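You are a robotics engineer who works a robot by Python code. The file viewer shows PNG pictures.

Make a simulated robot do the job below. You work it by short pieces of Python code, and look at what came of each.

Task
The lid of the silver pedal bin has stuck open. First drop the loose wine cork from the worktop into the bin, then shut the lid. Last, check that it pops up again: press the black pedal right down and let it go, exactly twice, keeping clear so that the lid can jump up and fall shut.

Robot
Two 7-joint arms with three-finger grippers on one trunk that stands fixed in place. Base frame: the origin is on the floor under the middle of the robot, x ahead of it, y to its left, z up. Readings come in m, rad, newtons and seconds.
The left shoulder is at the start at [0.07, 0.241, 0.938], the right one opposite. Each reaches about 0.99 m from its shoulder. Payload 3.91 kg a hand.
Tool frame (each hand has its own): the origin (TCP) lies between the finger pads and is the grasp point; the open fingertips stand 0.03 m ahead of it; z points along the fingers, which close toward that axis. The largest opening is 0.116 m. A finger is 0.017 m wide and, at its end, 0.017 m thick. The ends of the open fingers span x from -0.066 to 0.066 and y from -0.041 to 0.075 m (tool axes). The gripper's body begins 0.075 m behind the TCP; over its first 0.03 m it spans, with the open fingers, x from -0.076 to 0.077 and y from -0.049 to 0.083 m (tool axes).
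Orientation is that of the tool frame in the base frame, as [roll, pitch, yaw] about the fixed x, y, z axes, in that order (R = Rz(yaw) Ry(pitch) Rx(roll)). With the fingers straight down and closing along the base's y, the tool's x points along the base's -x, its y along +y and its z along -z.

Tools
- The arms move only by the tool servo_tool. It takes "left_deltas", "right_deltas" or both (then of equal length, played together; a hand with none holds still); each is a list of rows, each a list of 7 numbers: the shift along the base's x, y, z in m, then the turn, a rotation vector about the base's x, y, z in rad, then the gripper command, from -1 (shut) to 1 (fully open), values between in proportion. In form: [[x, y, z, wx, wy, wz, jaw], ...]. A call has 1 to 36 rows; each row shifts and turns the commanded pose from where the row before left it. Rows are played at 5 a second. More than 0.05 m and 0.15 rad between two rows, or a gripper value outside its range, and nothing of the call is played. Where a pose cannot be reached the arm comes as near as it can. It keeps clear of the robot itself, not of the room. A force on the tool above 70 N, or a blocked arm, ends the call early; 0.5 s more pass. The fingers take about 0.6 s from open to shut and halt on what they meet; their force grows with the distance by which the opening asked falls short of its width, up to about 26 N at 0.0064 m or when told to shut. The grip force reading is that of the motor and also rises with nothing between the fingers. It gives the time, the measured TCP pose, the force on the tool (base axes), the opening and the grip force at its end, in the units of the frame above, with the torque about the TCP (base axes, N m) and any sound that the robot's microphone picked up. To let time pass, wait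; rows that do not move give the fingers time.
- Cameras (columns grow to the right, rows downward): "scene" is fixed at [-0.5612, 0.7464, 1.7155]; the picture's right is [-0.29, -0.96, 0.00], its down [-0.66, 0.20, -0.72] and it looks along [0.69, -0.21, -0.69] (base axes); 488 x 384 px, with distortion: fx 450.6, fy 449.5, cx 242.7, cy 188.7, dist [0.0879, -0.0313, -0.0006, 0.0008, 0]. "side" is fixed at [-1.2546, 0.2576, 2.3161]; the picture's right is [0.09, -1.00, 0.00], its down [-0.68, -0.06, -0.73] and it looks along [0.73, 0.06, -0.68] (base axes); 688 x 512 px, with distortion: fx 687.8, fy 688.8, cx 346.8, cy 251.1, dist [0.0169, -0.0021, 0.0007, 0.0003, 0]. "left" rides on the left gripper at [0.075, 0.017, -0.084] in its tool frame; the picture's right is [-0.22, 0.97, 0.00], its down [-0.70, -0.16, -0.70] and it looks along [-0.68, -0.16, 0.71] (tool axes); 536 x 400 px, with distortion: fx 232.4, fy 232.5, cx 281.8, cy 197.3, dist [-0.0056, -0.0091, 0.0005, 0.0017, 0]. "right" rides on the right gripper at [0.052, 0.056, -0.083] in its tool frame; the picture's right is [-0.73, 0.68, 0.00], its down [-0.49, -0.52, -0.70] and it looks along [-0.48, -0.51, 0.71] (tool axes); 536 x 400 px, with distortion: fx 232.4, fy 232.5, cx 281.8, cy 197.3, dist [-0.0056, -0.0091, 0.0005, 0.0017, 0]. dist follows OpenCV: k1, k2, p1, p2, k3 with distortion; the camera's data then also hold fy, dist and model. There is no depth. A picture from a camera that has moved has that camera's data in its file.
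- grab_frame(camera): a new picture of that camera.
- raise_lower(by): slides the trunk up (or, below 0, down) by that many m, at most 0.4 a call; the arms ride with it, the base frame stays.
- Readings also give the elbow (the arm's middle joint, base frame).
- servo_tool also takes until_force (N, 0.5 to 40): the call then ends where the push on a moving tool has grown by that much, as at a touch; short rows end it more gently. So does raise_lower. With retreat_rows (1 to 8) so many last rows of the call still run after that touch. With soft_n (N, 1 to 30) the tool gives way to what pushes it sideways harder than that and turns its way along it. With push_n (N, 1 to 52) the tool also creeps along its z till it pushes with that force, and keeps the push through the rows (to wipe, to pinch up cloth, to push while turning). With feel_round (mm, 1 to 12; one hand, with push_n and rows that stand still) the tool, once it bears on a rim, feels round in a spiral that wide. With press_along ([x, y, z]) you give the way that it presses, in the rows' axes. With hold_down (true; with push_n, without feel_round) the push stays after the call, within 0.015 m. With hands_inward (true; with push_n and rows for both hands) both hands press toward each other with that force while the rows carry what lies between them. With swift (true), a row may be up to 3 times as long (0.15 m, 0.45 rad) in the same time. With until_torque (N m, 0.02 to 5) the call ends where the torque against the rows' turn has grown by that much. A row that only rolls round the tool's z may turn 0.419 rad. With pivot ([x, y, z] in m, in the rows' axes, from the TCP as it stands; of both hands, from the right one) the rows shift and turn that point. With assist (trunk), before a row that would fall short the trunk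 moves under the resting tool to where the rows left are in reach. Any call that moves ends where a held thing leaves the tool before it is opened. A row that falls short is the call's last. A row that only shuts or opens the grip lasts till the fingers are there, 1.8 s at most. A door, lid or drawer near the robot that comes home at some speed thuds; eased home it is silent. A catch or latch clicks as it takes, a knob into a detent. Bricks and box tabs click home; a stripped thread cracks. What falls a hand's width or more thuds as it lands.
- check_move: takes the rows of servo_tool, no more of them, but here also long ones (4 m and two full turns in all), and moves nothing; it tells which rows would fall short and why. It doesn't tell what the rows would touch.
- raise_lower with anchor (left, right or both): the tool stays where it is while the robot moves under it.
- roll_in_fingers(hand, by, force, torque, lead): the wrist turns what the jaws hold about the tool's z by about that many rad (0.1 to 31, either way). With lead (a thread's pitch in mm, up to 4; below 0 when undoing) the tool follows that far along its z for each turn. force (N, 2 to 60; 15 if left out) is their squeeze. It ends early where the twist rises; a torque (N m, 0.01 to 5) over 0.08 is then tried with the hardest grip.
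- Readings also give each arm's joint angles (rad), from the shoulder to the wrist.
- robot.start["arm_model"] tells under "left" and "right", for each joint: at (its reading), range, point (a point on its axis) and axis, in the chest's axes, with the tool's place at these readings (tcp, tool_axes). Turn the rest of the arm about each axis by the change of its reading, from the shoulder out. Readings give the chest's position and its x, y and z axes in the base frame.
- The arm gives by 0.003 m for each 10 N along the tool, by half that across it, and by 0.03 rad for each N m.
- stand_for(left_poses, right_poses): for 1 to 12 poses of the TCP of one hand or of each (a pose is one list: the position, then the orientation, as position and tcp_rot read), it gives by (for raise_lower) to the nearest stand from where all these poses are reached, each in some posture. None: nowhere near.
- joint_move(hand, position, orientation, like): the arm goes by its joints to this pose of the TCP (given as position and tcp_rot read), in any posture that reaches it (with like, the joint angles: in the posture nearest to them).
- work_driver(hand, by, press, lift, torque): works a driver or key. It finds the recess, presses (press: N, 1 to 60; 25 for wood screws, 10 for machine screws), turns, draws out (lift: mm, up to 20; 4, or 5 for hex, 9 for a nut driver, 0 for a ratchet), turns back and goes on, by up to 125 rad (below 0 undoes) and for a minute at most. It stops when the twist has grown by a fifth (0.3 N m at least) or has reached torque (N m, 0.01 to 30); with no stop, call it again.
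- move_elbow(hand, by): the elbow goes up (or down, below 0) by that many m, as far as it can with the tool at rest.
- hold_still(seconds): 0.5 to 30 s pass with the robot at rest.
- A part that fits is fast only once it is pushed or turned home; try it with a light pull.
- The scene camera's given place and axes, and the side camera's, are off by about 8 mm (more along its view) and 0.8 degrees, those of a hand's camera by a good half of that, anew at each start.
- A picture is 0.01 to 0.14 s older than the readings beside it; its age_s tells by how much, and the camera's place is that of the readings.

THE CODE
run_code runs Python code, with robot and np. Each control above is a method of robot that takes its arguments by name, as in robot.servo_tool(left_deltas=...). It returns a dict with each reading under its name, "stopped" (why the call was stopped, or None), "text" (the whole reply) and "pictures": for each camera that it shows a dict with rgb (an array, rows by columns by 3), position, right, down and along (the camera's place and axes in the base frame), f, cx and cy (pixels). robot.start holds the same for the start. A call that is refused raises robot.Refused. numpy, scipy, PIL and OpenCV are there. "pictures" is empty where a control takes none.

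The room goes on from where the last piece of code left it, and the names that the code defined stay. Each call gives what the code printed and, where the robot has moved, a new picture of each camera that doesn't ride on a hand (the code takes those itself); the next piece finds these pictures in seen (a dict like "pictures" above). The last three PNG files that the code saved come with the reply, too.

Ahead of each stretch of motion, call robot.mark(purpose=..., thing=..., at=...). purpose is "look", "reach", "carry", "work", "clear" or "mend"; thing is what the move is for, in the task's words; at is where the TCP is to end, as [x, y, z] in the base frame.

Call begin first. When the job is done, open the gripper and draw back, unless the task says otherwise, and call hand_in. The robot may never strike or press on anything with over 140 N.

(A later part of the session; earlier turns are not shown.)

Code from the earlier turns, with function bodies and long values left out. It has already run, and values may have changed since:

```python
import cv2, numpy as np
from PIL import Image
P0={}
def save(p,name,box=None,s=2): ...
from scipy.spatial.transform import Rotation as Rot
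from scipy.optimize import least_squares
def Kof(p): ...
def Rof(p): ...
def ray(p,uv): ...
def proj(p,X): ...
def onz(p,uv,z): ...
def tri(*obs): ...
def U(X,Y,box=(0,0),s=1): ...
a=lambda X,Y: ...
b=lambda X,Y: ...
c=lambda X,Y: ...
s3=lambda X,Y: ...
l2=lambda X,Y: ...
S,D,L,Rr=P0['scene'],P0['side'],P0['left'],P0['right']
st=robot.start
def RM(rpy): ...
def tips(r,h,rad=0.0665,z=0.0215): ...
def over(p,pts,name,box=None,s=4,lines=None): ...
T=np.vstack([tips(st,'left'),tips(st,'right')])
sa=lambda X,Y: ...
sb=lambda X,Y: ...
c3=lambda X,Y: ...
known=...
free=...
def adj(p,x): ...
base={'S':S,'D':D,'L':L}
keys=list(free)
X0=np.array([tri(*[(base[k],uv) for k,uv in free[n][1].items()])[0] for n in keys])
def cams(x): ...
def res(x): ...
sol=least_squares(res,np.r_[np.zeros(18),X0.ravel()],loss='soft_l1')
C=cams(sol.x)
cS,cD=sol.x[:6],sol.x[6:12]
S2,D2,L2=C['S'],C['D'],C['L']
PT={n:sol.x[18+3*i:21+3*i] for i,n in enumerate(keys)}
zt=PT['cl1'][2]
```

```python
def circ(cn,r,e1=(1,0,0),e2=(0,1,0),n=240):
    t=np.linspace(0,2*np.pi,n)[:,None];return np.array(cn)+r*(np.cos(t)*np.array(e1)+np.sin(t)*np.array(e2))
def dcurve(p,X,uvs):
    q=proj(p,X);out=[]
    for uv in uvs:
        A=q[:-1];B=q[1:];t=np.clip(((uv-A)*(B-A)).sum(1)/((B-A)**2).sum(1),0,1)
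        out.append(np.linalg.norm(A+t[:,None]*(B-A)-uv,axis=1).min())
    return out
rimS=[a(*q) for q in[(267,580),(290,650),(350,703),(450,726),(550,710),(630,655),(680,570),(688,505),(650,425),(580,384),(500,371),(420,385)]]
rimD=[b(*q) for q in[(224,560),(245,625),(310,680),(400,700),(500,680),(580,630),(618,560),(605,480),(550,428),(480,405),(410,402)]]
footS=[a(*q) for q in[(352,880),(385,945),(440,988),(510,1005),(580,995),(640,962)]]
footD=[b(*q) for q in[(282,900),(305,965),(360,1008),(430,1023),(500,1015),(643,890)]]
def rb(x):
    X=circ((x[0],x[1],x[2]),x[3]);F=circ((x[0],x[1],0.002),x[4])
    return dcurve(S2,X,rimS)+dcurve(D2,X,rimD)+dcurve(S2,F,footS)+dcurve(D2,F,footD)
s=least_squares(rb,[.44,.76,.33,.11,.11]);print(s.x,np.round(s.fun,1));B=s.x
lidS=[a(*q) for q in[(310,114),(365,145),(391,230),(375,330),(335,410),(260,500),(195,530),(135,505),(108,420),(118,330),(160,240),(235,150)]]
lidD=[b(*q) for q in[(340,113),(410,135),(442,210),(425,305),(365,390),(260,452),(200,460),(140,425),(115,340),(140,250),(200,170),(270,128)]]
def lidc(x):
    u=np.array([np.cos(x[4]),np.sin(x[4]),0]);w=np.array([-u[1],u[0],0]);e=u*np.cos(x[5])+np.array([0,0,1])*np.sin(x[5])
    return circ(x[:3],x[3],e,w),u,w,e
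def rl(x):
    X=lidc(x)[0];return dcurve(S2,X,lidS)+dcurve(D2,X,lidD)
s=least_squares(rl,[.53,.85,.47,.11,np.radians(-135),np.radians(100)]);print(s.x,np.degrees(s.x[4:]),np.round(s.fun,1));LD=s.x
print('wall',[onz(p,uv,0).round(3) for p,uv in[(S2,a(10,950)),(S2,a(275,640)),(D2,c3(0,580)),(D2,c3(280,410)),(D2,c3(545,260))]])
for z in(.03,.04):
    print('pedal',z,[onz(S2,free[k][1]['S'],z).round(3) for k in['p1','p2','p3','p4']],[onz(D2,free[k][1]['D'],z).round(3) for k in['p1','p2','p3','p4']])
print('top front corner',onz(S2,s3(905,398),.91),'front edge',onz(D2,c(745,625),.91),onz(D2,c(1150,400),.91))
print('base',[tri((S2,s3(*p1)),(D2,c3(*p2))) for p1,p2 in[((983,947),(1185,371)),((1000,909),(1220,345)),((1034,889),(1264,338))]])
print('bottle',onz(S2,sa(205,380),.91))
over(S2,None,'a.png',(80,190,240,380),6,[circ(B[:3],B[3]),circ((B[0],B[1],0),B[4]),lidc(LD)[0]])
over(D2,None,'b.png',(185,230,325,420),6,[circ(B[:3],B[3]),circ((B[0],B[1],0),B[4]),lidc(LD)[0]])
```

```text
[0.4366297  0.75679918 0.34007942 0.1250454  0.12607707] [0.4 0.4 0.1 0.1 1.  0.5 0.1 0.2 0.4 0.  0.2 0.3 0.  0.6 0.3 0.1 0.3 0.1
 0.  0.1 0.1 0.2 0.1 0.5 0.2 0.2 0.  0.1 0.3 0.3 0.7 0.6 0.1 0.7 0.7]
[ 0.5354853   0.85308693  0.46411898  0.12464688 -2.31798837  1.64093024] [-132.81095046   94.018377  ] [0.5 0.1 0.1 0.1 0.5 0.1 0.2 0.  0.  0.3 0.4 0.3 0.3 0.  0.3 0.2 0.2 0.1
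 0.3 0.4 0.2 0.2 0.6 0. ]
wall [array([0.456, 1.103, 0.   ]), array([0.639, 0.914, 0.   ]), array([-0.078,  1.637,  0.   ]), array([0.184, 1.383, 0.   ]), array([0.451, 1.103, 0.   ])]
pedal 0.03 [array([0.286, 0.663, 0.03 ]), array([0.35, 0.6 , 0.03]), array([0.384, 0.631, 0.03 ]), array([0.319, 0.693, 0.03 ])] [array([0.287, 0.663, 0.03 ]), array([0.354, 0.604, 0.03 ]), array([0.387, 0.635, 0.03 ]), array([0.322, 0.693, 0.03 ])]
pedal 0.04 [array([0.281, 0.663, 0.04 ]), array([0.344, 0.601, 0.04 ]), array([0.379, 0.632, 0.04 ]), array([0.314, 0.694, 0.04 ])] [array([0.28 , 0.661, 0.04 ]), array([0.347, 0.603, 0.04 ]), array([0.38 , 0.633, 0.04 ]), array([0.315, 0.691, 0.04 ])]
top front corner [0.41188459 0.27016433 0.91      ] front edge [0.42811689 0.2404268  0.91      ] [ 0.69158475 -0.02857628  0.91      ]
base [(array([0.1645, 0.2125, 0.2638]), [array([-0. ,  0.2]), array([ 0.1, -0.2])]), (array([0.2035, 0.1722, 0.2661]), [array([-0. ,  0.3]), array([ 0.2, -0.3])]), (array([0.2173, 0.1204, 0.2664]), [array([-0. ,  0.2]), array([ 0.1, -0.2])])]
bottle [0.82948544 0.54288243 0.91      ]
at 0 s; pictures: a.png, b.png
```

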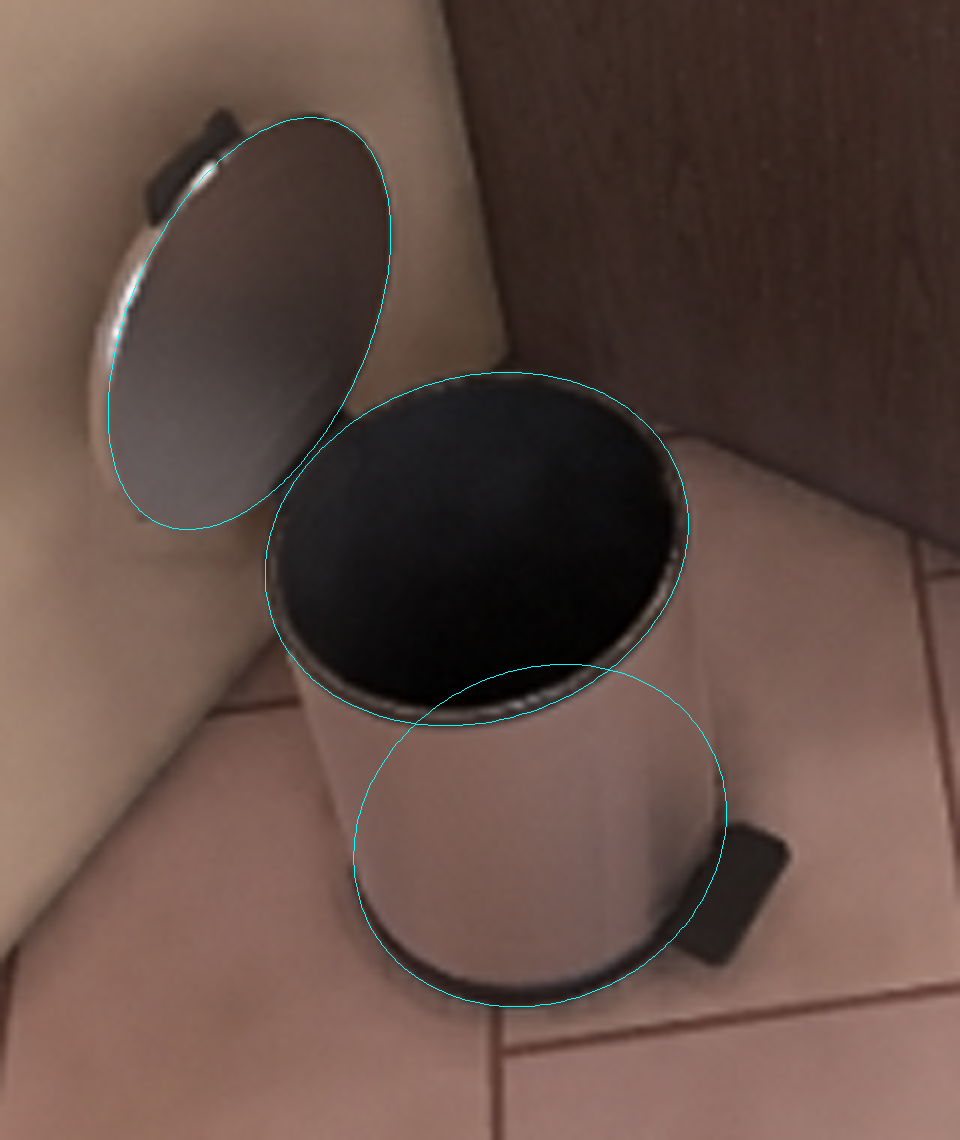

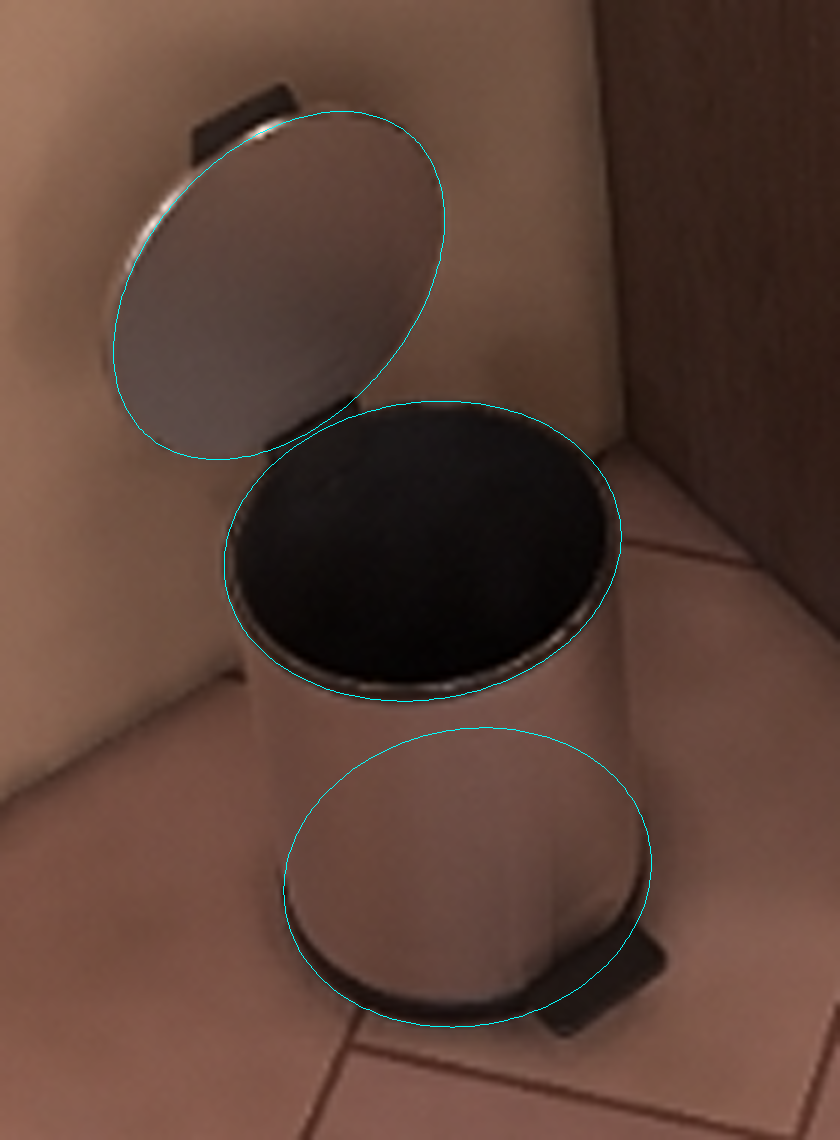

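```python
BC=np.array([B[0],B[1],0]);az=np.radians(-133.5)
u=np.array([np.cos(az),np.sin(az),0]);w=np.array([-u[1],u[0],0]);ez=np.array([0,0,1.])
def bp(f,s,z): return BC+f*u+s*w+z*ez
def inb(X): d=np.array(X)-BC;return np.array([d@u,d@w,d[2]]).round(4)
for k in['p1','p2','p3','p4']: print(k,inb(onz(S2,free[k][1]['S'],.04)))
for k in['tab1','tab2','h1','h2','wc','cab']: print(k,inb(PT[k]))
R0=np.diag([-1.,1,-1])
def Rt(tilt,yaw=16.5): return Rot.from_rotvec(w*np.radians(tilt)).as_matrix()@Rot.from_euler('z',yaw,degrees=True).as_matrix()@R0
print(Rt(30)[:,2]@u)
cur=robot.start
def pose(r=None):
    r=r or cur;return np.array(r['left_position']),RM(r['left_tcp_rot'])
def jaw(wd): return float(np.clip(2*wd/0.116-1,-1,1))
def legs(wps,p=None,R=None):
    if p is None:p,R=pose()
    rows=[]
    for q,Q,j in wps:
        rows.append(list(np.array(q)-p)+list(Rot.from_matrix(Q@R.T).as_rotvec())+[j]);p,R=np.array(q),Q
    return [[float(v) for v in r] for r in rows]
cork=np.array([.511,.270,.95])
r=robot.check_move(left_deltas=legs([(cork+[0,0,.08],Rt(0),0),(cork,Rt(0),0),(cork+[0,0,.07],Rt(0),0),([.44,.55,1.0],Rt(0),0),(bp(.03,0,.75),Rt(10),0),(bp(.01,0,.6),Rt(15),0),(bp(.01,0,.35),Rt(15),0),(bp(-.08,0,.68),Rt(20),0),(bp(-.19,0,.6),Rt(20),0),(bp(-.05,0,.6),Rt(20),0),(bp(.25,0,.45),Rt(35),0),(bp(.16,0,.04),Rt(35),0)]))
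print(r['text'])
def rpy(R): return list(Rot.from_matrix(R).as_euler('xyz'))
print(robot.stand_for(left_poses=[list(q)+rpy(Q) for q,Q in[(bp(.01,0,.35),Rt(15)),(bp(-.19,0,.6),Rt(20)),(bp(.16,0,.03),Rt(35))]])['text'])
```

```text
p1 [ 0.1748 -0.0484  0.04  ]
p2 [0.1769 0.0406 0.04  ]
p3 [0.1304 0.0441 0.04  ]
p4 [ 0.1304 -0.0455  0.04  ]
tab1 [-0.1463 -0.0341  0.6183]
tab2 [-0.1586  0.0408  0.6031]
h1 [-0.1147 -0.0363  0.3669]
h2 [-0.1267  0.0376  0.3496]
wc [-0.2432  0.3287  0.0004]
cab [ 3.341e-01  3.215e-01 -3.000e-04]
-0.5
left hand would fall short: row 1, 2, 3, 4, 12 (row 1: the arm would meet the robot's body; short by 0.106 m and 0.087 rad; the last pose is in reach with the trunk moved by -0.1 m; with assist the robot looks for a place from which the rows are in reach)
by: None
at 0 s; pictures: scene, side
```

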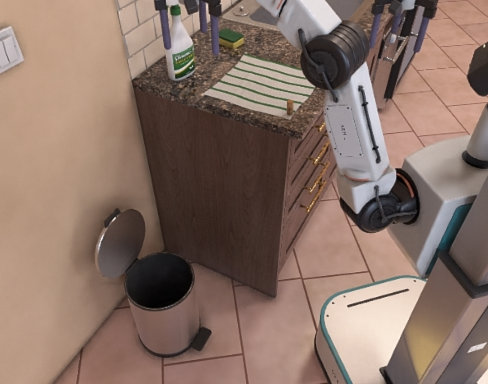

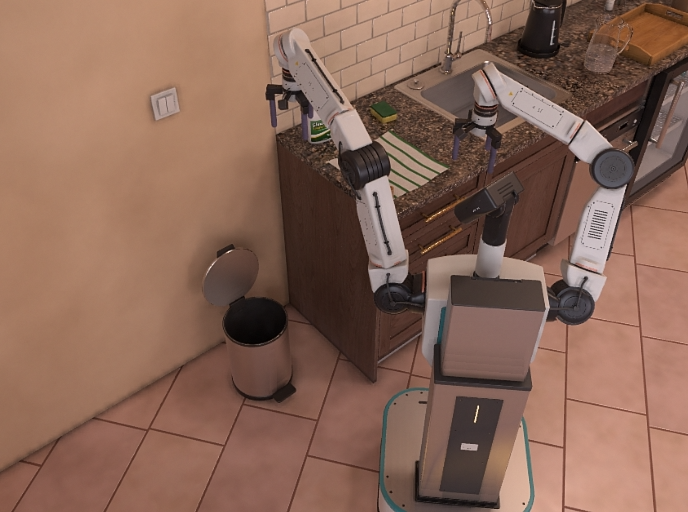

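```python
AM=robot.start['arm_model']
def fk(q,h='left',r=None):
    r=r or cur;m=AM[h];Rc=np.eye(3);tc=np.zeros(3);pts=[]
    for i in range(7):
        pt=np.array(m['point'][i]);ax=np.array(m['axis'][i]);ax=ax/np.linalg.norm(ax)
        pts.append(Rc@pt+tc)
        Ri=Rot.from_rotvec(ax*(q[i]-m['at'][i])).as_matrix()
        tc=Rc@(pt-Ri@pt)+tc;Rc=Rc@Ri
    p=Rc@np.array(m['tcp'])+tc;R=Rc@np.array(m['tool_axes']).T
    Cx=np.array(r['chest axes']).T;cp=np.array(r['chest position'])
    return Cx@p+cp,Cx@R,np.array(pts)@Cx.T+cp
q0=np.array(st['left_joint angles']);print(fk(q0))
def chk(wps,**k): return robot.check_move(left_deltas=legs(wps),**k)['text'].split('\nat ')[0]
for yaw in(16.5,0,-30,45,90):
    print(yaw,chk([(cork+[0,0,.08],Rt(0,yaw),0),(cork,Rt(0,yaw),0)]))
print('low first',chk([([.48,.5,1.04],Rt(0),0),(cork+[0,0,.08],Rt(0),0),(cork,Rt(0),0)]))
for q,Q in[(cork,Rt(0)),(bp(.01,0,.35),Rt(15)),(bp(-.19,0,.6),Rt(20)),(bp(.16,0,.03),Rt(35)),(bp(.16,0,.05),Rt(35)),(bp(.16,0,.03),Rt(25))]:
    print(q,robot.stand_for(left_poses=[list(q)+rpy(Q)])['text'])
```

```text
(array([0.44258667, 0.55394413, 1.2373962 ]), array([[-1.00001815e+00, -5.73307140e-04,  2.23877474e-03],
       [-5.90179892e-04,  1.00000251e+00, -6.96684119e-04],
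       [-2.23916403e-03, -7.00249811e-04, -1.00002084e+00]]), array([[0.0705024 , 0.16550104, 0.93898546],
       [0.0705027 , 0.24140117, 0.93898679],
       [0.09309064, 0.26412098, 1.04525897],
       [0.17074341, 0.33584007, 1.28402968],
       [0.25039694, 0.40116999, 1.36157874],
       [0.4420654 , 0.55415086, 1.46240082],
       [0.44217504, 0.55410254, 1.40739974]]))
16.5 left hand would fall short: row 1, 2 (row 1: the arm would meet the robot's body; short by 0.106 m and 0.087 rad; another posture of the arm reaches the last pose; with assist the robot looks for a place from which the rows are in reach)
0 left hand would fall short: row 1, 2 (row 1: the arm would meet the robot's body; short by 0.106 m and 0.0 rad; another posture of the arm reaches the last pose; with assist the robot looks for a place from which the rows are in reach)
-30 left hand would fall short: row 1, 2 (row 1: the arm would meet the robot's body; short by 0.106 m and 0.14 rad; another posture of the arm reaches the last pose; with assist the robot looks for a place from which the rows are in reach)
45 left hand would fall short: row 1, 2 (row 1: the arm would meet the robot's body; short by 0.107 m and 0.227 rad; another posture of the arm reaches the last pose; with assist the robot looks for a place from which the rows are in reach)
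90 left hand would fall short: row 1, 2 (row 1: the arm would meet the robot's body; short by 0.119 m and 0.524 rad; another posture of the arm reaches the last pose; with assist the robot looks for a place from which the rows are in reach)
low first left hand would fall short: row 2, 3 (row 2: the arm would meet the robot's body; short by 0.081 m and 0.0 rad; another posture of the arm reaches the last pose; with assist the robot looks for a place from which the rows are in reach)
[0.511 0.27  0.95 ] by: 0.0
[0.42974616 0.74954544 0.35      ] by: -0.2
[0.56741707 0.89462031 0.6       ] by: None
[0.32649297 0.64073928 0.03      ] by: -0.3
[0.32649297 0.64073928 0.05      ] by: -0.2
[0.32649297 0.64073928 0.03      ] by: -0.3
at 0 s; pictures: scene, side
```

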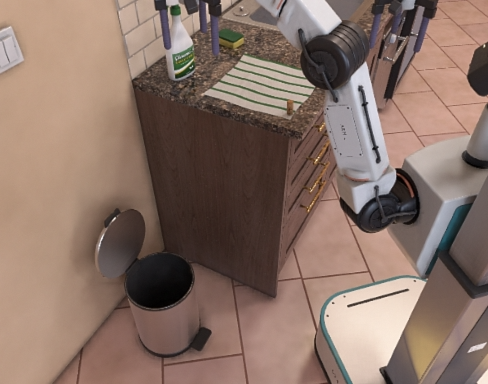

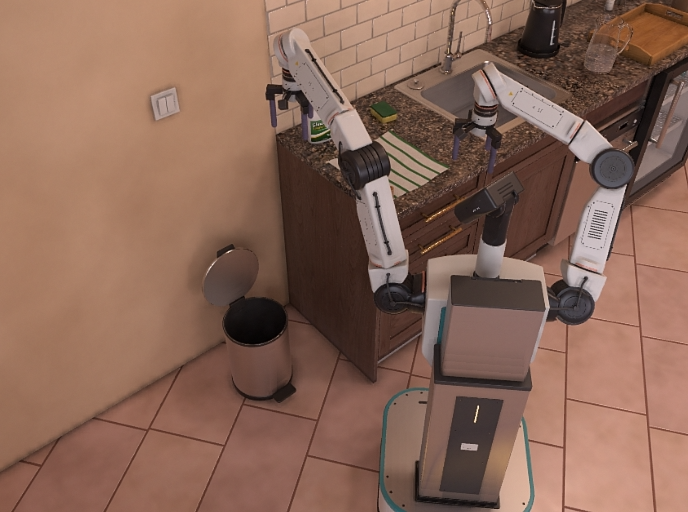

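```python
ld=legs([(cork+[0,0,.08],Rt(0),0),(cork,Rt(0),0)])
print(robot.check_move(left_deltas=ld,right_deltas=[[0,-.15,0,0,0,0,1],[0,0,0,0,0,0,1]])['text'])
print(robot.check_move(left_deltas=[[0,0,0,0,0,0,1]]+ld,right_deltas=[[-.05,-.25,0,0,0,0,1],[0,0,0,0,0,0,1],[0,0,0,0,0,0,1]])['text'])
for nm,wp in {'fwd':[([.6,.45,1.2],Rt(0),0),([.58,.27,1.1],Rt(0),0),(cork+[0,0,.06],Rt(0),0),(cork,Rt(0),0)],
 'low':[([.48,.55,1.0],Rt(0),0),(cork+[0,0,.05],Rt(0),0),(cork,Rt(0),0)],
 'y':[([.51,.45,1.03],Rt(0),0),([.51,.40,1.03],Rt(0),0),([.51,.35,1.03],Rt(0),0),([.51,.30,1.03],Rt(0),0),([.51,.27,1.03],Rt(0),0)]}.items():
    print(nm,chk(wp))
rng=np.array(AM['left']['range'])
def ik(p,R,qi,r=None,wq=1e-3,qref=None):
    qref=qi if qref is None else qref
    def f(q):
        a_,b_,_=fk(q,r=r);return np.r_[a_-p,0.3*Rot.from_matrix(b_@R.T).as_rotvec(),wq*(q-qref)]
    s=least_squares(f,np.clip(qi,rng[:,0]+.011,rng[:,1]-.011),bounds=(rng[:,0]+.01,rng[:,1]-.01));return s.x,np.linalg.norm(s.fun[:6])
q=q0.copy();p0,Ra=pose()
for t in np.linspace(0,1,9)[1:]:
    q,e=ik(p0+(cork+[0,0,.08]-p0)*t,Rt(0,16.5*t),q);print(round(t,2),q.round(2),round(e,4),fk(q)[2][3].round(3))
```

```text
left hand would fall short: row 1, 2 (row 1: the arm would meet the robot's body; short by 0.106 m and 0.087 rad; another posture of the arm reaches the last pose; with assist the robot looks for a place from which the rows are in reach)
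right hand would fall short: row 1, 2 (row 1: joint 7 at its end (1 is at the shoulder); short by 0.048 m and 0.0 rad; another posture of the arm reaches the last pose; with assist the robot looks for a place from which the rows are in reach)
left hand would fall short: row 2, 3 (row 2: the arm would meet the robot's body; short by 0.106 m and 0.087 rad; another posture of the arm reaches the last pose; with assist the robot looks for a place from which the rows are in reach)
right hand would fall short: row 1, 2, 3 (row 1: joint 7 at its end (1 is at the shoulder); short by 0.126 m and 0.017 rad; another posture of the arm reaches the last pose; with assist the robot looks for a place from which the rows are in reach)
fwd left hand would fall short: row 3, 4 (row 3: the arm would meet the robot's body; short by 0.038 m and 0.0 rad; another posture of the arm reaches the last pose; with assist the robot looks for a place from which the rows are in reach)
low left hand would fall short: row 2, 3 (row 2: the arm would meet the robot's body; short by 0.057 m and 0.0 rad; another posture of the arm reaches the last pose; with assist the robot looks for a place from which the rows are in reach)
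y left hand would fall short: row 4, 5 (row 4: the arm would meet the robot's body; short by 0.025 m and 0.0 rad; another posture of the arm reaches the last pose; with assist the robot looks for a place from which the rows are in reach)
0.12 [ 2.96  0.1  -0.66  1.08  0.91 -2.35  0.26] 0.0 [0.163 0.298 1.294]
0.25 [ 2.96 -0.01 -0.7   1.23  0.92 -2.22  0.2 ] 0.0 [0.163 0.257 1.298]
0.38 [ 2.96 -0.11 -0.7   1.36  0.93 -2.11  0.18] 0.0 [0.163 0.221 1.298]
0.5 [ 2.96 -0.19 -0.68  1.47  0.94 -2.03  0.18] 0.0 [0.163 0.19  1.295]
0.62 [ 2.96 -0.27 -0.65  1.55  0.96 -1.95  0.2 ] 0.0 [0.163 0.162 1.29 ]
0.75 [ 2.95 -0.34 -0.61  1.63  0.99 -1.89  0.23] 0.0 [0.163 0.135 1.283]
0.88 [ 2.96 -0.39 -0.54  1.68  1.   -1.82  0.28] 0.0007 [0.162 0.116 1.276]
1.0 [ 2.96 -0.39 -0.44  1.7   0.98 -1.76  0.37] 0.0073 [0.163 0.113 1.275]
at 0 s; pictures: scene, side
```

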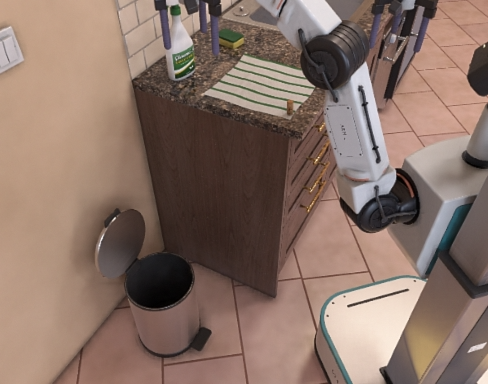

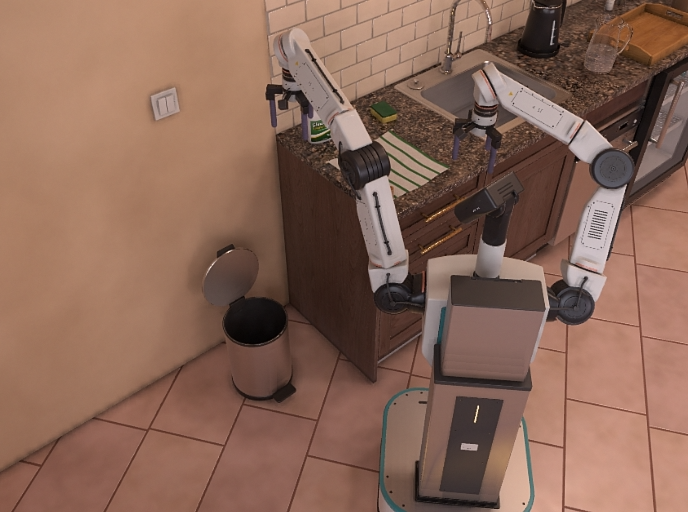

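```python
hov=cork+[0,0,.085]
def ik_el(p,R,qi,ey,r=None):
    def f(q):
        a_,b_,pt=fk(q,r=r);return np.r_[a_-p,0.3*Rot.from_matrix(b_@R.T).as_rotvec(),0.1*(pt[3][1]-ey),1e-4*(q-qi)]
    s=least_squares(f,np.clip(qi,rng[:,0]+.011,rng[:,1]-.011),bounds=(rng[:,0]+.01,rng[:,1]-.01));return s.x,np.linalg.norm(s.fun[:6])
sols={}
q=q0.copy()
for ey in(.2,.25,.3,.35,.4,.45,.5):
    q,e=ik_el(hov,Rt(0),q,ey);sols[ey]=q;print(ey,q.round(2),round(e,4),fk(q)[2][3].round(3),np.abs(q-q0).max().round(2))
def track(q,wps,verbose=True):
    r=dict(cur);p,R,_=fk(q,r=r);dz0=0
    for nm,pp,Q,dz in wps:
        rv=Rot.from_matrix(Q@R.T).as_rotvec();n=max(2,int(np.linalg.norm(pp-p)/.04));em=0
        for t in np.linspace(0,1,n+1)[1:]:
            r['chest position']=np.array(cur['chest position'])+[0,0,dz0+(dz-dz0)*t]
            q,e=ik(p+(pp-p)*t,Rot.from_rotvec(rv*t).as_matrix()@R,q,r=r);em=max(em,e)
        p,R,dz0=pp,Q,dz;pt=fk(q,r=r)[2]
        print(' ',nm,q.round(2),round(em,4),'el',pt[3].round(2),inb(pt[3]).round(2),'wr',inb(pt[5]).round(2))
    return q
route=[('cork',cork,Rt(0),0),('up',cork+[0,0,.06],Rt(0),0),('out',np.array([.43,.58,.98]),Rt(5),0),('over',bp(.02,0,.62),Rt(15),0),('in',bp(.01,0,.36),Rt(15),-.25),
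('up',bp(-.04,0,.66),Rt(35),-.25),('behind',bp(-.18,0,.61),Rt(40),-.25),('pull',bp(-.06,0,.60),Rt(40),-.25),('front',bp(.25,0,.5),Rt(35),-.25),('ped',bp(.16,0,.03),Rt(35),-.25)]
for ey in(.3,.4):
    print(ey);track(sols[ey],route)
```

```text
0.2 [ 2.96 -0.39 -0.44  1.69  0.98 -1.77  0.38] 0.0075 [0.163 0.113 1.275] 0.8
0.25 [ 2.96 -0.39 -0.44  1.69  0.98 -1.77  0.38] 0.0075 [0.163 0.113 1.275] 0.8
0.3 [ 2.96 -0.39 -0.44  1.69  0.98 -1.77  0.38] 0.0075 [0.163 0.113 1.275] 0.8
0.35 [ 2.96 -0.39 -0.44  1.69  0.98 -1.77  0.38] 0.0075 [0.163 0.113 1.275] 0.8
0.4 [ 2.96 -0.39 -0.44  1.69  0.98 -1.77  0.38] 0.0075 [0.163 0.113 1.275] 0.8
0.45 [ 2.96 -0.38 -0.44  1.69  0.97 -1.77  0.39] 0.0087 [0.163 0.116 1.276] 0.8
0.5 [ 2.96 -0.37 -0.43  1.68  0.96 -1.77  0.39] 0.0101 [0.164 0.12  1.278] 0.8
0.3
  cork [ 2.95 -0.39 -0.36  1.88  0.88 -1.47  0.24] 0.0006 el [0.17 0.11 1.27] [0.65 0.25 1.27] wr [0.3  0.39 1.18]
  up [ 2.96 -0.39 -0.42  1.75  0.95 -1.68  0.34] 0.0061 el [0.16 0.11 1.27] [0.66 0.25 1.27] wr [0.29 0.39 1.23]
  out [ 2.89 -0.01 -0.88  1.73  0.62 -1.39 -0.25] 0.0007 el [0.18 0.26 1.29] [0.53 0.16 1.29] wr [0.15 0.12 1.2 ]
  over [ 2.48  0.67 -0.76  1.65  0.42 -0.4  -0.85] 0.0 el [0.26 0.49 1.14] [0.32 0.06 1.14] wr [ 0.08 -0.    0.84]
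  in [ 2.43  0.69 -0.73  1.6   0.42 -0.41 -0.84] 0.0 el [0.27 0.49 0.88] [0.31 0.06 0.88] wr [ 0.07 -0.    0.58]
  up [ 2.85  0.34 -0.95  1.64  0.46 -0.54 -0.79] 0.0 el [0.19 0.39 1.01] [0.44 0.07 1.01] wr [ 0.09 -0.    0.84]
  behind [ 2.52  0.62 -0.79  1.15  0.49 -0.55 -0.75] 0.0 el [0.26 0.47 0.91] [0.33 0.06 0.91] wr [-0.04 -0.    0.78]
  pull [ 2.83  0.46 -0.89  1.68  0.41 -0.27 -0.93] 0.0 el [0.19 0.43 0.99] [0.41 0.04 0.99] wr [ 0.08 -0.    0.77]
  front [ 2.79  0.12 -1.18  2.5   2.07 -0.56 -2.51] 0.0323 el [0.21 0.32 1.03] [0.48 0.14 1.03] wr [ 0.34 -0.01  0.69]
  ped [ 1.34  0.89 -0.03  1.49  2.85 -0.81 -2.99] 0.0404 el [0.29 0.53 0.6 ] [0.27 0.05 0.6 ] wr [ 0.27 -0.03  0.22]
0.4
  cork [ 2.95 -0.39 -0.36  1.88  0.88 -1.47  0.24] 0.0006 el [0.17 0.11 1.27] [0.65 0.25 1.27] wr [0.3  0.39 1.18]
  up [ 2.96 -0.39 -0.42  1.75  0.95 -1.68  0.34] 0.0061 el [0.16 0.11 1.27] [0.66 0.25 1.27] wr [0.29 0.39 1.23]
  out [ 2.89 -0.01 -0.88  1.73  0.62 -1.39 -0.25] 0.0007 el [0.18 0.26 1.29] [0.53 0.16 1.29] wr [0.15 0.12 1.2 ]
  over [ 2.48  0.67 -0.76  1.65  0.42 -0.4  -0.85] 0.0 el [0.26 0.49 1.14] [0.32 0.06 1.14] wr [ 0.08 -0.    0.84]
  in [ 2.43  0.69 -0.73  1.6   0.42 -0.41 -0.84] 0.0 el [0.27 0.49 0.88] [0.31 0.06 0.88] wr [ 0.07 -0.    0.58]
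  up [ 2.85  0.34 -0.95  1.64  0.46 -0.54 -0.79] 0.0 el [0.19 0.39 1.01] [0.44 0.07 1.01] wr [ 0.09 -0.    0.84]
  behind [ 2.52  0.62 -0.79  1.15  0.49 -0.55 -0.75] 0.0 el [0.26 0.47 0.91] [0.33 0.06 0.91] wr [-0.04 -0.    0.78]
  pull [ 2.83  0.46 -0.89  1.68  0.41 -0.27 -0.93] 0.0 el [0.19 0.43 0.99] [0.41 0.04 0.99] wr [ 0.08 -0.    0.77]
  front [ 2.79  0.12 -1.18  2.5   2.07 -0.56 -2.51] 0.0323 el [0.21 0.32 1.03] [0.48 0.14 1.03] wr [ 0.34 -0.01  0.69]
  ped [ 1.34  0.89 -0.03  1.49  2.85 -0.81 -2.99] 0.0404 el [0.29 0.53 0.6 ] [0.27 0.05 0.6 ] wr [ 0.27 -0.03  0.22]
at 0 s; pictures: none, as the robot has not moved
```

```python
rs=np.random.RandomState(0);allq=[]
for i in range(150):
    qi=rs.uniform(rng[:,0],rng[:,1]);q,e=ik(hov,Rt(0),qi,wq=1e-5)
    if e<5e-4: allq.append(q)
allq.sort(key=lambda q:np.linalg.norm(q-q0))
for q in allq: print(q.round(2),fk(q)[2][3].round(3),np.abs(q-q0).max().round(2),np.minimum(q-rng[:,0],rng[:,1]-q).min().round(2))
```

```text
[ 2.96  0.59  0.49  1.72 -0.01 -1.87  1.37] [0.157 0.435 1.244] 1.12 0.01
[ 2.96  0.59  0.49  1.72 -0.01 -1.87  1.37] [0.157 0.435 1.244] 1.12 0.01
[ 2.95  0.6   0.49  1.72 -0.01 -1.88  1.38] [0.157 0.437 1.243] 1.12 0.01
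[ 2.93  0.63  0.54  1.72 -0.03 -1.91  1.42] [0.162 0.446 1.235] 1.17 0.04
[ 2.9   0.67  0.59  1.72 -0.05 -1.94  1.47] [0.169 0.456 1.226] 1.22 0.07
[ 2.9   0.67  0.6   1.72 -0.05 -1.95  1.48] [0.17  0.458 1.224] 1.23 0.07
[ 2.87  0.7   0.64  1.72 -0.07 -1.98  1.52] [0.175 0.465 1.217] 1.27 0.1
[ 2.86  0.71  0.67  1.72 -0.07 -2.    1.54] [0.177 0.469 1.213] 1.3 0.11
[ 2.79  0.77  0.77  1.72 -0.09 -2.07  1.63] [0.189 0.483 1.196] 1.4 0.17
[ 2.78  0.78  0.79  1.72 -0.1  -2.08  1.65] [0.191 0.485 1.192] 1.42 0.19
[ 2.77  0.78  0.8   1.72 -0.1  -2.09  1.66] [0.193 0.486 1.19 ] 1.43 0.2
[ 2.77  0.79  0.81  1.72 -0.1  -2.09  1.66] [0.193 0.487 1.189] 1.44 0.2
[ 2.75  0.8   0.83  1.72 -0.1  -2.11  1.68] [0.196 0.49  1.185] 1.46 0.22
[ 2.75  0.8   0.83  1.72 -0.1  -2.11  1.68] [0.196 0.49  1.185] 1.46 0.22
[ 2.75  0.8   0.84  1.72 -0.1  -2.11  1.68] [0.196 0.49  1.185] 1.47 0.22
[ 2.74  0.8   0.85  1.72 -0.1  -2.12  1.69] [0.198 0.491 1.183] 1.48 0.23
[ 2.66  0.85  0.96  1.72 -0.11 -2.2   1.78] [0.209 0.501 1.166] 1.59 0.31
[ 2.63  0.86  1.    1.72 -0.11 -2.23  1.82] [0.214 0.504 1.16 ] 1.63 0.33
[ 2.63  0.86  1.01  1.72 -0.11 -2.23  1.82] [0.214 0.504 1.159] 1.64 0.34
[ 2.58  0.88  1.08  1.72 -0.1  -2.28  1.87] [0.221 0.508 1.149] 1.71 0.39
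[ 2.41  0.92  1.3   1.72 -0.07 -2.44  2.05] [0.243 0.517 1.118] 1.93 0.42
[ 2.39  0.93  1.33  1.72 -0.07 -2.46  2.07] [0.246 0.518 1.115] 1.96 0.4
[ 2.38  0.93  1.34  1.72 -0.06 -2.47  2.08] [0.247 0.518 1.113] 1.97 0.39
[ 2.31  0.93  1.43  1.72 -0.04 -2.54  2.16] [0.255 0.52  1.101] 2.06 0.32
[ 2.3   0.94  1.45  1.72 -0.03 -2.56  2.17] [0.257 0.52  1.099] 2.08 0.31
[ 2.29  0.94  1.46  1.72 -0.03 -2.57  2.18] [0.258 0.52  1.098] 2.09 0.3
[ 2.29  0.94  1.46  1.72 -0.03 -2.57  2.19] [0.258 0.52  1.097] 2.09 0.29
[ 2.23  0.94  1.54  1.72  0.01 -2.64  2.26] [0.265 0.521 1.088] 2.17 0.22
[ 2.22  0.94  1.55  1.72  0.01 -2.65  2.27] [0.266 0.521 1.086] 2.18 0.21
[ 2.18  0.94  1.59  1.72  0.04 -2.7   2.32] [0.27  0.521 1.08 ] 2.22 0.17
[ 2.18  0.94  1.6   1.72  0.05 -2.71  2.33] [0.271 0.521 1.079] 2.23 0.16
[ 2.16  0.94  1.63  1.72  0.06 -2.73  2.36] [0.273 0.521 1.076] 2.26 0.13
[-0.3   2.41 -2.45  1.72 -0.08 -2.02  1.57] [0.181 0.473 1.208] 3.23 0.12
[-0.28  2.43 -2.48  1.72 -0.07 -1.99  1.54] [0.177 0.468 1.214] 3.21 0.08
[-0.36  2.36 -2.35  1.72 -0.1  -2.08  1.65] [0.191 0.485 1.192] 3.29 0.2
[-0.27  2.44 -2.49  1.72 -0.07 -1.98  1.52] [0.175 0.466 1.216] 3.21 0.07
[-0.38  2.35 -2.33  1.72 -0.1  -2.1   1.67] [0.194 0.487 1.189] 3.31 0.21
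[-0.48  2.3  -2.18  1.72 -0.11 -2.2   1.78] [0.21  0.501 1.166] 3.41 0.27
[-0.48  2.29 -2.18  1.72 -0.11 -2.2   1.78] [0.21  0.501 1.165] 3.41 0.27
[-0.49  2.29 -2.17  1.72 -0.11 -2.2   1.79] [0.21  0.502 1.164] 3.42 0.27
[-0.51  2.28 -2.14  1.72 -0.11 -2.23  1.82] [0.214 0.504 1.159] 3.44 0.28
[-0.52  2.28 -2.12  1.72 -0.11 -2.24  1.83] [0.216 0.505 1.157] 3.46 0.29
[-0.73  2.22 -1.84  1.72 -0.07 -2.44  2.05] [0.243 0.517 1.119] 3.66 0.35
[-0.75  2.22 -1.82  1.72 -0.07 -2.45  2.06] [0.245 0.518 1.116] 3.68 0.35
[-0.75  2.22 -1.81  1.72 -0.07 -2.46  2.07] [0.246 0.518 1.114] 3.68 0.35
[-0.91  2.2  -1.61  1.72  0.01 -2.64  2.26] [0.265 0.521 1.088] 3.85 0.22
[-1.03  2.21 -1.46  1.72  0.11 -2.81  2.44] [0.279 0.52  1.069] 3.96 0.06
[ 2.92  0.64  0.55  1.72  1.86  1.92 -2.94] [0.164 0.449 1.232] 4.49 0.04
[ 2.92  0.65  0.56  1.72  1.86  1.92 -2.94] [0.165 0.451 1.231] 4.49 0.05
[ 2.88  0.69  0.62  1.72  1.79  1.96 -2.93] [0.172 0.462 1.221] 4.53 0.07
[ 2.8   0.76  0.75  1.72  1.67  2.05 -2.91] [0.187 0.48  1.199] 4.62 0.09
[ 2.78  0.78  0.78  1.72  1.64  2.08 -2.91] [0.19  0.484 1.193] 4.64 0.09
[ 2.74  0.8   0.84  1.72  1.58  2.12 -2.91] [0.197 0.491 1.184] 4.69 0.1
[ 2.69  0.83  0.92  1.72  1.52  2.17 -2.91] [0.205 0.498 1.171] 4.74 0.09
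[ 2.65  0.85  0.97  1.72  1.47  2.21 -2.91] [0.211 0.502 1.164] 4.77 0.09
[ 2.56  0.89  1.1   1.72  1.36  2.29 -2.93] [0.224 0.51  1.145] 4.86 0.08
[ 2.56  0.89  1.1   1.72  1.36  2.29 -2.93] [0.224 0.51  1.145] 4.86 0.08
[ 2.54  0.89  1.13  1.72  1.34  2.31 -2.93] [0.226 0.511 1.142] 4.88 0.07
[ 2.52  0.9   1.16  1.72  1.31  2.34 -2.94] [0.229 0.512 1.137] 4.9 0.07
[ 2.4   0.92  1.31  1.72  1.19  2.44 -2.97] [0.244 0.518 1.117] 5.01 0.03
[ 2.39  0.92  1.32  1.72  1.17  2.46 -2.98] [0.245 0.518 1.115] 5.02 0.02
[ 2.39  0.93  1.33  1.72  1.17  2.46 -2.98] [0.246 0.518 1.114] 5.03 0.02
[ 2.37  0.93  1.35  1.72  1.14  2.48 -2.99] [0.248 0.519 1.111] 5.05 0.01
[-0.26  2.46 -2.52  1.72  1.79  1.96 -2.93] [0.172 0.461 1.221] 4.53 0.04
[-0.3   2.41 -2.45  1.72  1.72  2.01 -2.92] [0.18  0.473 1.208] 4.58 0.09
[-0.45  2.31 -2.22  1.72  1.51  2.17 -2.91] [0.205 0.498 1.171] 4.74 0.09
[-0.51  2.28 -2.15  1.72  1.45  2.22 -2.91] [0.213 0.503 1.16 ] 4.79 0.09
[-0.54  2.27 -2.1   1.72  1.41  2.26 -2.92] [0.218 0.507 1.153] 4.82 0.08
[-0.71  2.22 -1.87  1.72  1.21  2.42 -2.96] [0.241 0.517 1.121] 4.99 0.04
[-0.75  2.22 -1.81  1.72  1.16  2.46 -2.98] [0.246 0.518 1.114] 5.03 0.02
[-0.77  2.21 -1.79  1.72  1.14  2.48 -2.99] [0.248 0.519 1.111] 5.05 0.01
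at 0 s; pictures: none, as the robot has not moved
```

```python
for qs in([2.86,0.71,0.67,1.72,-0.07,-2.0,1.54],[2.66,0.85,0.96,1.72,-0.11,-2.2,1.78]):
    q1,e=ik(hov,Rt(0),np.array(qs));print(q1.round(2))
    for t in np.linspace(0,1,9):
        p,R,pt=fk(q0+(q1-q0)*t);print('   ',p.round(3),R[:,2].round(2),'wall',round((1.553-p[0]-p[1])/2**.5,2),'el',pt[3].round(2))
    track(q1,route)
```

```text
[ 2.86  0.71  0.67  1.72 -0.07 -2.    1.54]
    [0.443 0.554 1.237] [ 0. -0. -1.] wall 0.39 el [0.17 0.34 1.28]
    [0.47  0.537 1.183] [-0.07 -0.07 -0.99] wall 0.39 el [0.18 0.35 1.28]
    [0.492 0.509 1.135] [-0.15 -0.11 -0.98] wall 0.39 el [0.18 0.37 1.27]
    [0.508 0.475 1.095] [-0.2  -0.12 -0.97] wall 0.4 el [0.18 0.39 1.26]
    [0.518 0.435 1.064] [-0.23 -0.1  -0.97] wall 0.42 el [0.18 0.41 1.25]
    [0.523 0.393 1.043] [-0.23 -0.08 -0.97] wall 0.45 el [0.18 0.42 1.24]
    [0.523 0.351 1.032] [-0.19 -0.04 -0.98] wall 0.48 el [0.18 0.44 1.23]
    [0.519 0.309 1.029] [-0.11 -0.01 -0.99] wall 0.51 el [0.18 0.45 1.22]
    [0.511 0.27  1.035] [-0.  0. -1.] wall 0.55 el [0.18 0.47 1.21]
  cork [ 2.78  0.81  0.66  1.88 -0.29 -1.81  1.53] 0.0 el [0.19 0.49 1.18] [0.36 0.   1.18] wr [0.3  0.39 1.18]
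  up [ 2.84  0.74  0.66  1.77 -0.14 -1.94  1.54] 0.0 el [0.18 0.48 1.2 ] [0.38 0.01 1.2 ] wr [0.3  0.39 1.24]
  out [ 2.96  1.47  0.75  1.69 -0.17 -2.85  1.76] 0.0204 el [0.1  0.61 0.99] [ 0.34 -0.14  0.99] wr [0.14 0.13 1.2 ]
  over [ 1.53  1.81  1.36  1.65 -1.39 -1.32  0.56] 0.0003 el [0.01 0.61 0.93] [ 0.4  -0.2   0.93] wr [ 0.08 -0.    0.84]
  in [ 1.53  1.78  1.34  1.6  -1.39 -1.28  0.54] 0.0 el [0.03 0.61 0.68] [ 0.39 -0.2   0.68] wr [ 0.07 -0.    0.58]
  up [ 1.73  1.78  1.82  1.64 -1.38 -1.79  0.65] 0.0 el [0.03 0.61 0.69] [ 0.39 -0.2   0.69] wr [ 0.09 -0.    0.84]
  behind [ 1.66  1.52  1.73  1.15 -1.58 -1.37  0.32] 0.0 el [0.12 0.61 0.7 ] [ 0.32 -0.13  0.7 ] wr [-0.04 -0.    0.78]
  pull [ 1.64  1.83  1.72  1.68 -1.58 -1.46  0.59] 0.0 el [0.01 0.61 0.69] [ 0.4  -0.21  0.69] wr [ 0.08 -0.    0.77]
  front [ 1.75  2.48  1.5   2.5  -1.55 -1.57  0.79] 0.0323 el [-0.2   0.49  0.64] [ 0.63 -0.28  0.64] wr [ 0.34 -0.01  0.69]
  ped [ 2.52  2.56  0.23  1.55 -2.82 -0.72  0.64] 0.0231 el [-0.08  0.45  0.42] [ 0.58 -0.16  0.42] wr [ 0.29 -0.    0.21]
[ 2.66  0.85  0.96  1.72 -0.11 -2.2   1.78]
    [0.443 0.554 1.237] [ 0. -0. -1.] wall 0.39 el [0.17 0.34 1.28]
    [0.478 0.533 1.17 ] [-0.11 -0.08 -0.99] wall 0.38 el [0.18 0.36 1.27]
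    [0.503 0.501 1.113] [-0.21 -0.11 -0.97] wall 0.39 el [0.19 0.38 1.26]
    [0.519 0.461 1.067] [-0.29 -0.12 -0.95] wall 0.41 el [0.2  0.4  1.25]
    [0.527 0.417 1.035] [-0.32 -0.09 -0.94] wall 0.43 el [0.21 0.42 1.23]
    [0.53  0.374 1.017] [-0.32 -0.05 -0.95] wall 0.46 el [0.21 0.44 1.22]
    [0.527 0.334 1.011] [-0.26 -0.02 -0.97] wall 0.49 el [0.21 0.46 1.2 ]
    [0.521 0.299 1.018] [-0.15  0.   -0.99] wall 0.52 el [0.21 0.48 1.18]
    [0.511 0.27  1.035] [-0.  0. -1.] wall 0.55 el [0.21 0.5  1.17]
  cork [ 2.55  0.95  0.97  1.88 -0.33 -2.03  1.75] 0.0 el [0.22 0.53 1.13] [0.32 0.   1.13] wr [0.3  0.39 1.18]
  up [ 2.63  0.88  0.96  1.77 -0.17 -2.15  1.77] 0.0 el [0.21 0.51 1.15] [0.33 0.01 1.15] wr [0.3  0.39 1.24]
  out [ 2.96  1.47  0.75  1.69 -0.17 -2.85  1.76] 0.0204 el [0.1  0.61 0.99] [ 0.34 -0.14  0.99] wr [0.14 0.13 1.2 ]
  over [ 1.53  1.81  1.36  1.65 -1.39 -1.32  0.56] 0.0003 el [0.01 0.61 0.93] [ 0.4  -0.2   0.93] wr [ 0.08 -0.    0.84]
  in [ 1.53  1.78  1.34  1.6  -1.39 -1.28  0.54] 0.0 el [0.03 0.61 0.68] [ 0.39 -0.2   0.68] wr [ 0.07 -0.    0.58]
  up [ 1.73  1.78  1.82  1.64 -1.38 -1.79  0.65] 0.0 el [0.03 0.61 0.69] [ 0.39 -0.2   0.69] wr [ 0.09 -0.    0.84]
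  behind [ 1.66  1.52  1.73  1.15 -1.58 -1.37  0.32] 0.0 el [0.12 0.61 0.7 ] [ 0.32 -0.13  0.7 ] wr [-0.04 -0.    0.78]
  pull [ 1.64  1.83  1.72  1.68 -1.58 -1.46  0.59] 0.0 el [0.01 0.61 0.69] [ 0.4  -0.21  0.69] wr [ 0.08 -0.    0.77]
  front [ 1.75  2.48  1.5   2.5  -1.55 -1.57  0.79] 0.0323 el [-0.2   0.49  0.64] [ 0.63 -0.28  0.64] wr [ 0.34 -0.01  0.69]
  ped [ 2.52  2.56  0.23  1.55 -2.82 -0.72  0.64] 0.0231 el [-0.08  0.45  0.42] [ 0.58 -0.16  0.42] wr [ 0.29 -0.    0.21]
at 0 s; pictures: none, as the robot has not moved
```

```python
hov=cork+[0,0,.095]
q1,e=ik(hov,Rt(0),np.array([2.86,0.71,0.67,1.72,-0.07,-2.0,1.54]));print(q1,e)
robot.mark(purpose="reach",thing="wine cork",at=[float(v) for v in cork])
cur=robot.joint_move(hand='left',position=[float(v) for v in hov],orientation=[float(v) for v in rpy(Rt(0))],like=[float(v) for v in q1])
print(cur['text'])
def grab(c): return robot.grab_frame(camera=c)['pictures'][c]
H1=grab('left');S1=adj(grab('scene'),cS);D1=adj(grab('side'),cD)
ck=[circ((.511,.27,.912),.012),circ((.511,.27,.957),.012)]
over(H1,tips(cur,'left'),'a.png',None,2,ck)
over(S1,tips(cur,'left'),'b.png',(230,20,350,150),7,ck)
over(D1,tips(cur,'left'),'c.png',(330,120,450,240),7,ck)
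```

```text
[ 2.86409442  0.70189364  0.666135    1.69589171 -0.04754496 -2.01995457
  1.54316203] 2.8962362043274974e-07
time_s: 5.2
left_position: [0.512, 0.2701, 1.0464]
left_tcp_rot: [-3.14, -0.002, -2.853]
left_wrist_force: [-0.7, -0.3, 0.5]
left_torque: [-0.06, 0.05, 0.02]
left_gripper_width: 0.1158
left_finger_force: 0.0
left_joint angles: [2.812, 0.754, 0.768, 1.696, -0.058, -2.096, 1.637]
left_elbow: [0.1845, 0.4786, 1.1979]
right_position: [0.4337, 0.0211, 1.1613]
right_tcp_rot: [-3.14, -0.003, -3.141]
right_wrist_force: [-0.6, 0.2, 0.2]
right_torque: [0.0, 0.02, 0.02]
right_gripper_width: 0.1161
right_finger_force: 0.1
right_joint angles: [2.606, 0.26, 1.372, 1.354, 1.644, 2.377, -2.892]
right_elbow: [0.2629, -0.3027, 1.2505]
trunk travel left (down, up): [-0.475, 0.365]
chest position: [0.0026, 0.0013, 0.9376]
chest axes: [[1.0, 0.0, -0.0031], [0.0, 1.0, -0.0011], [0.0031, 0.0011, 1.0]]
at 5 s; pictures: scene, side, a.png, b.png, c.png
```

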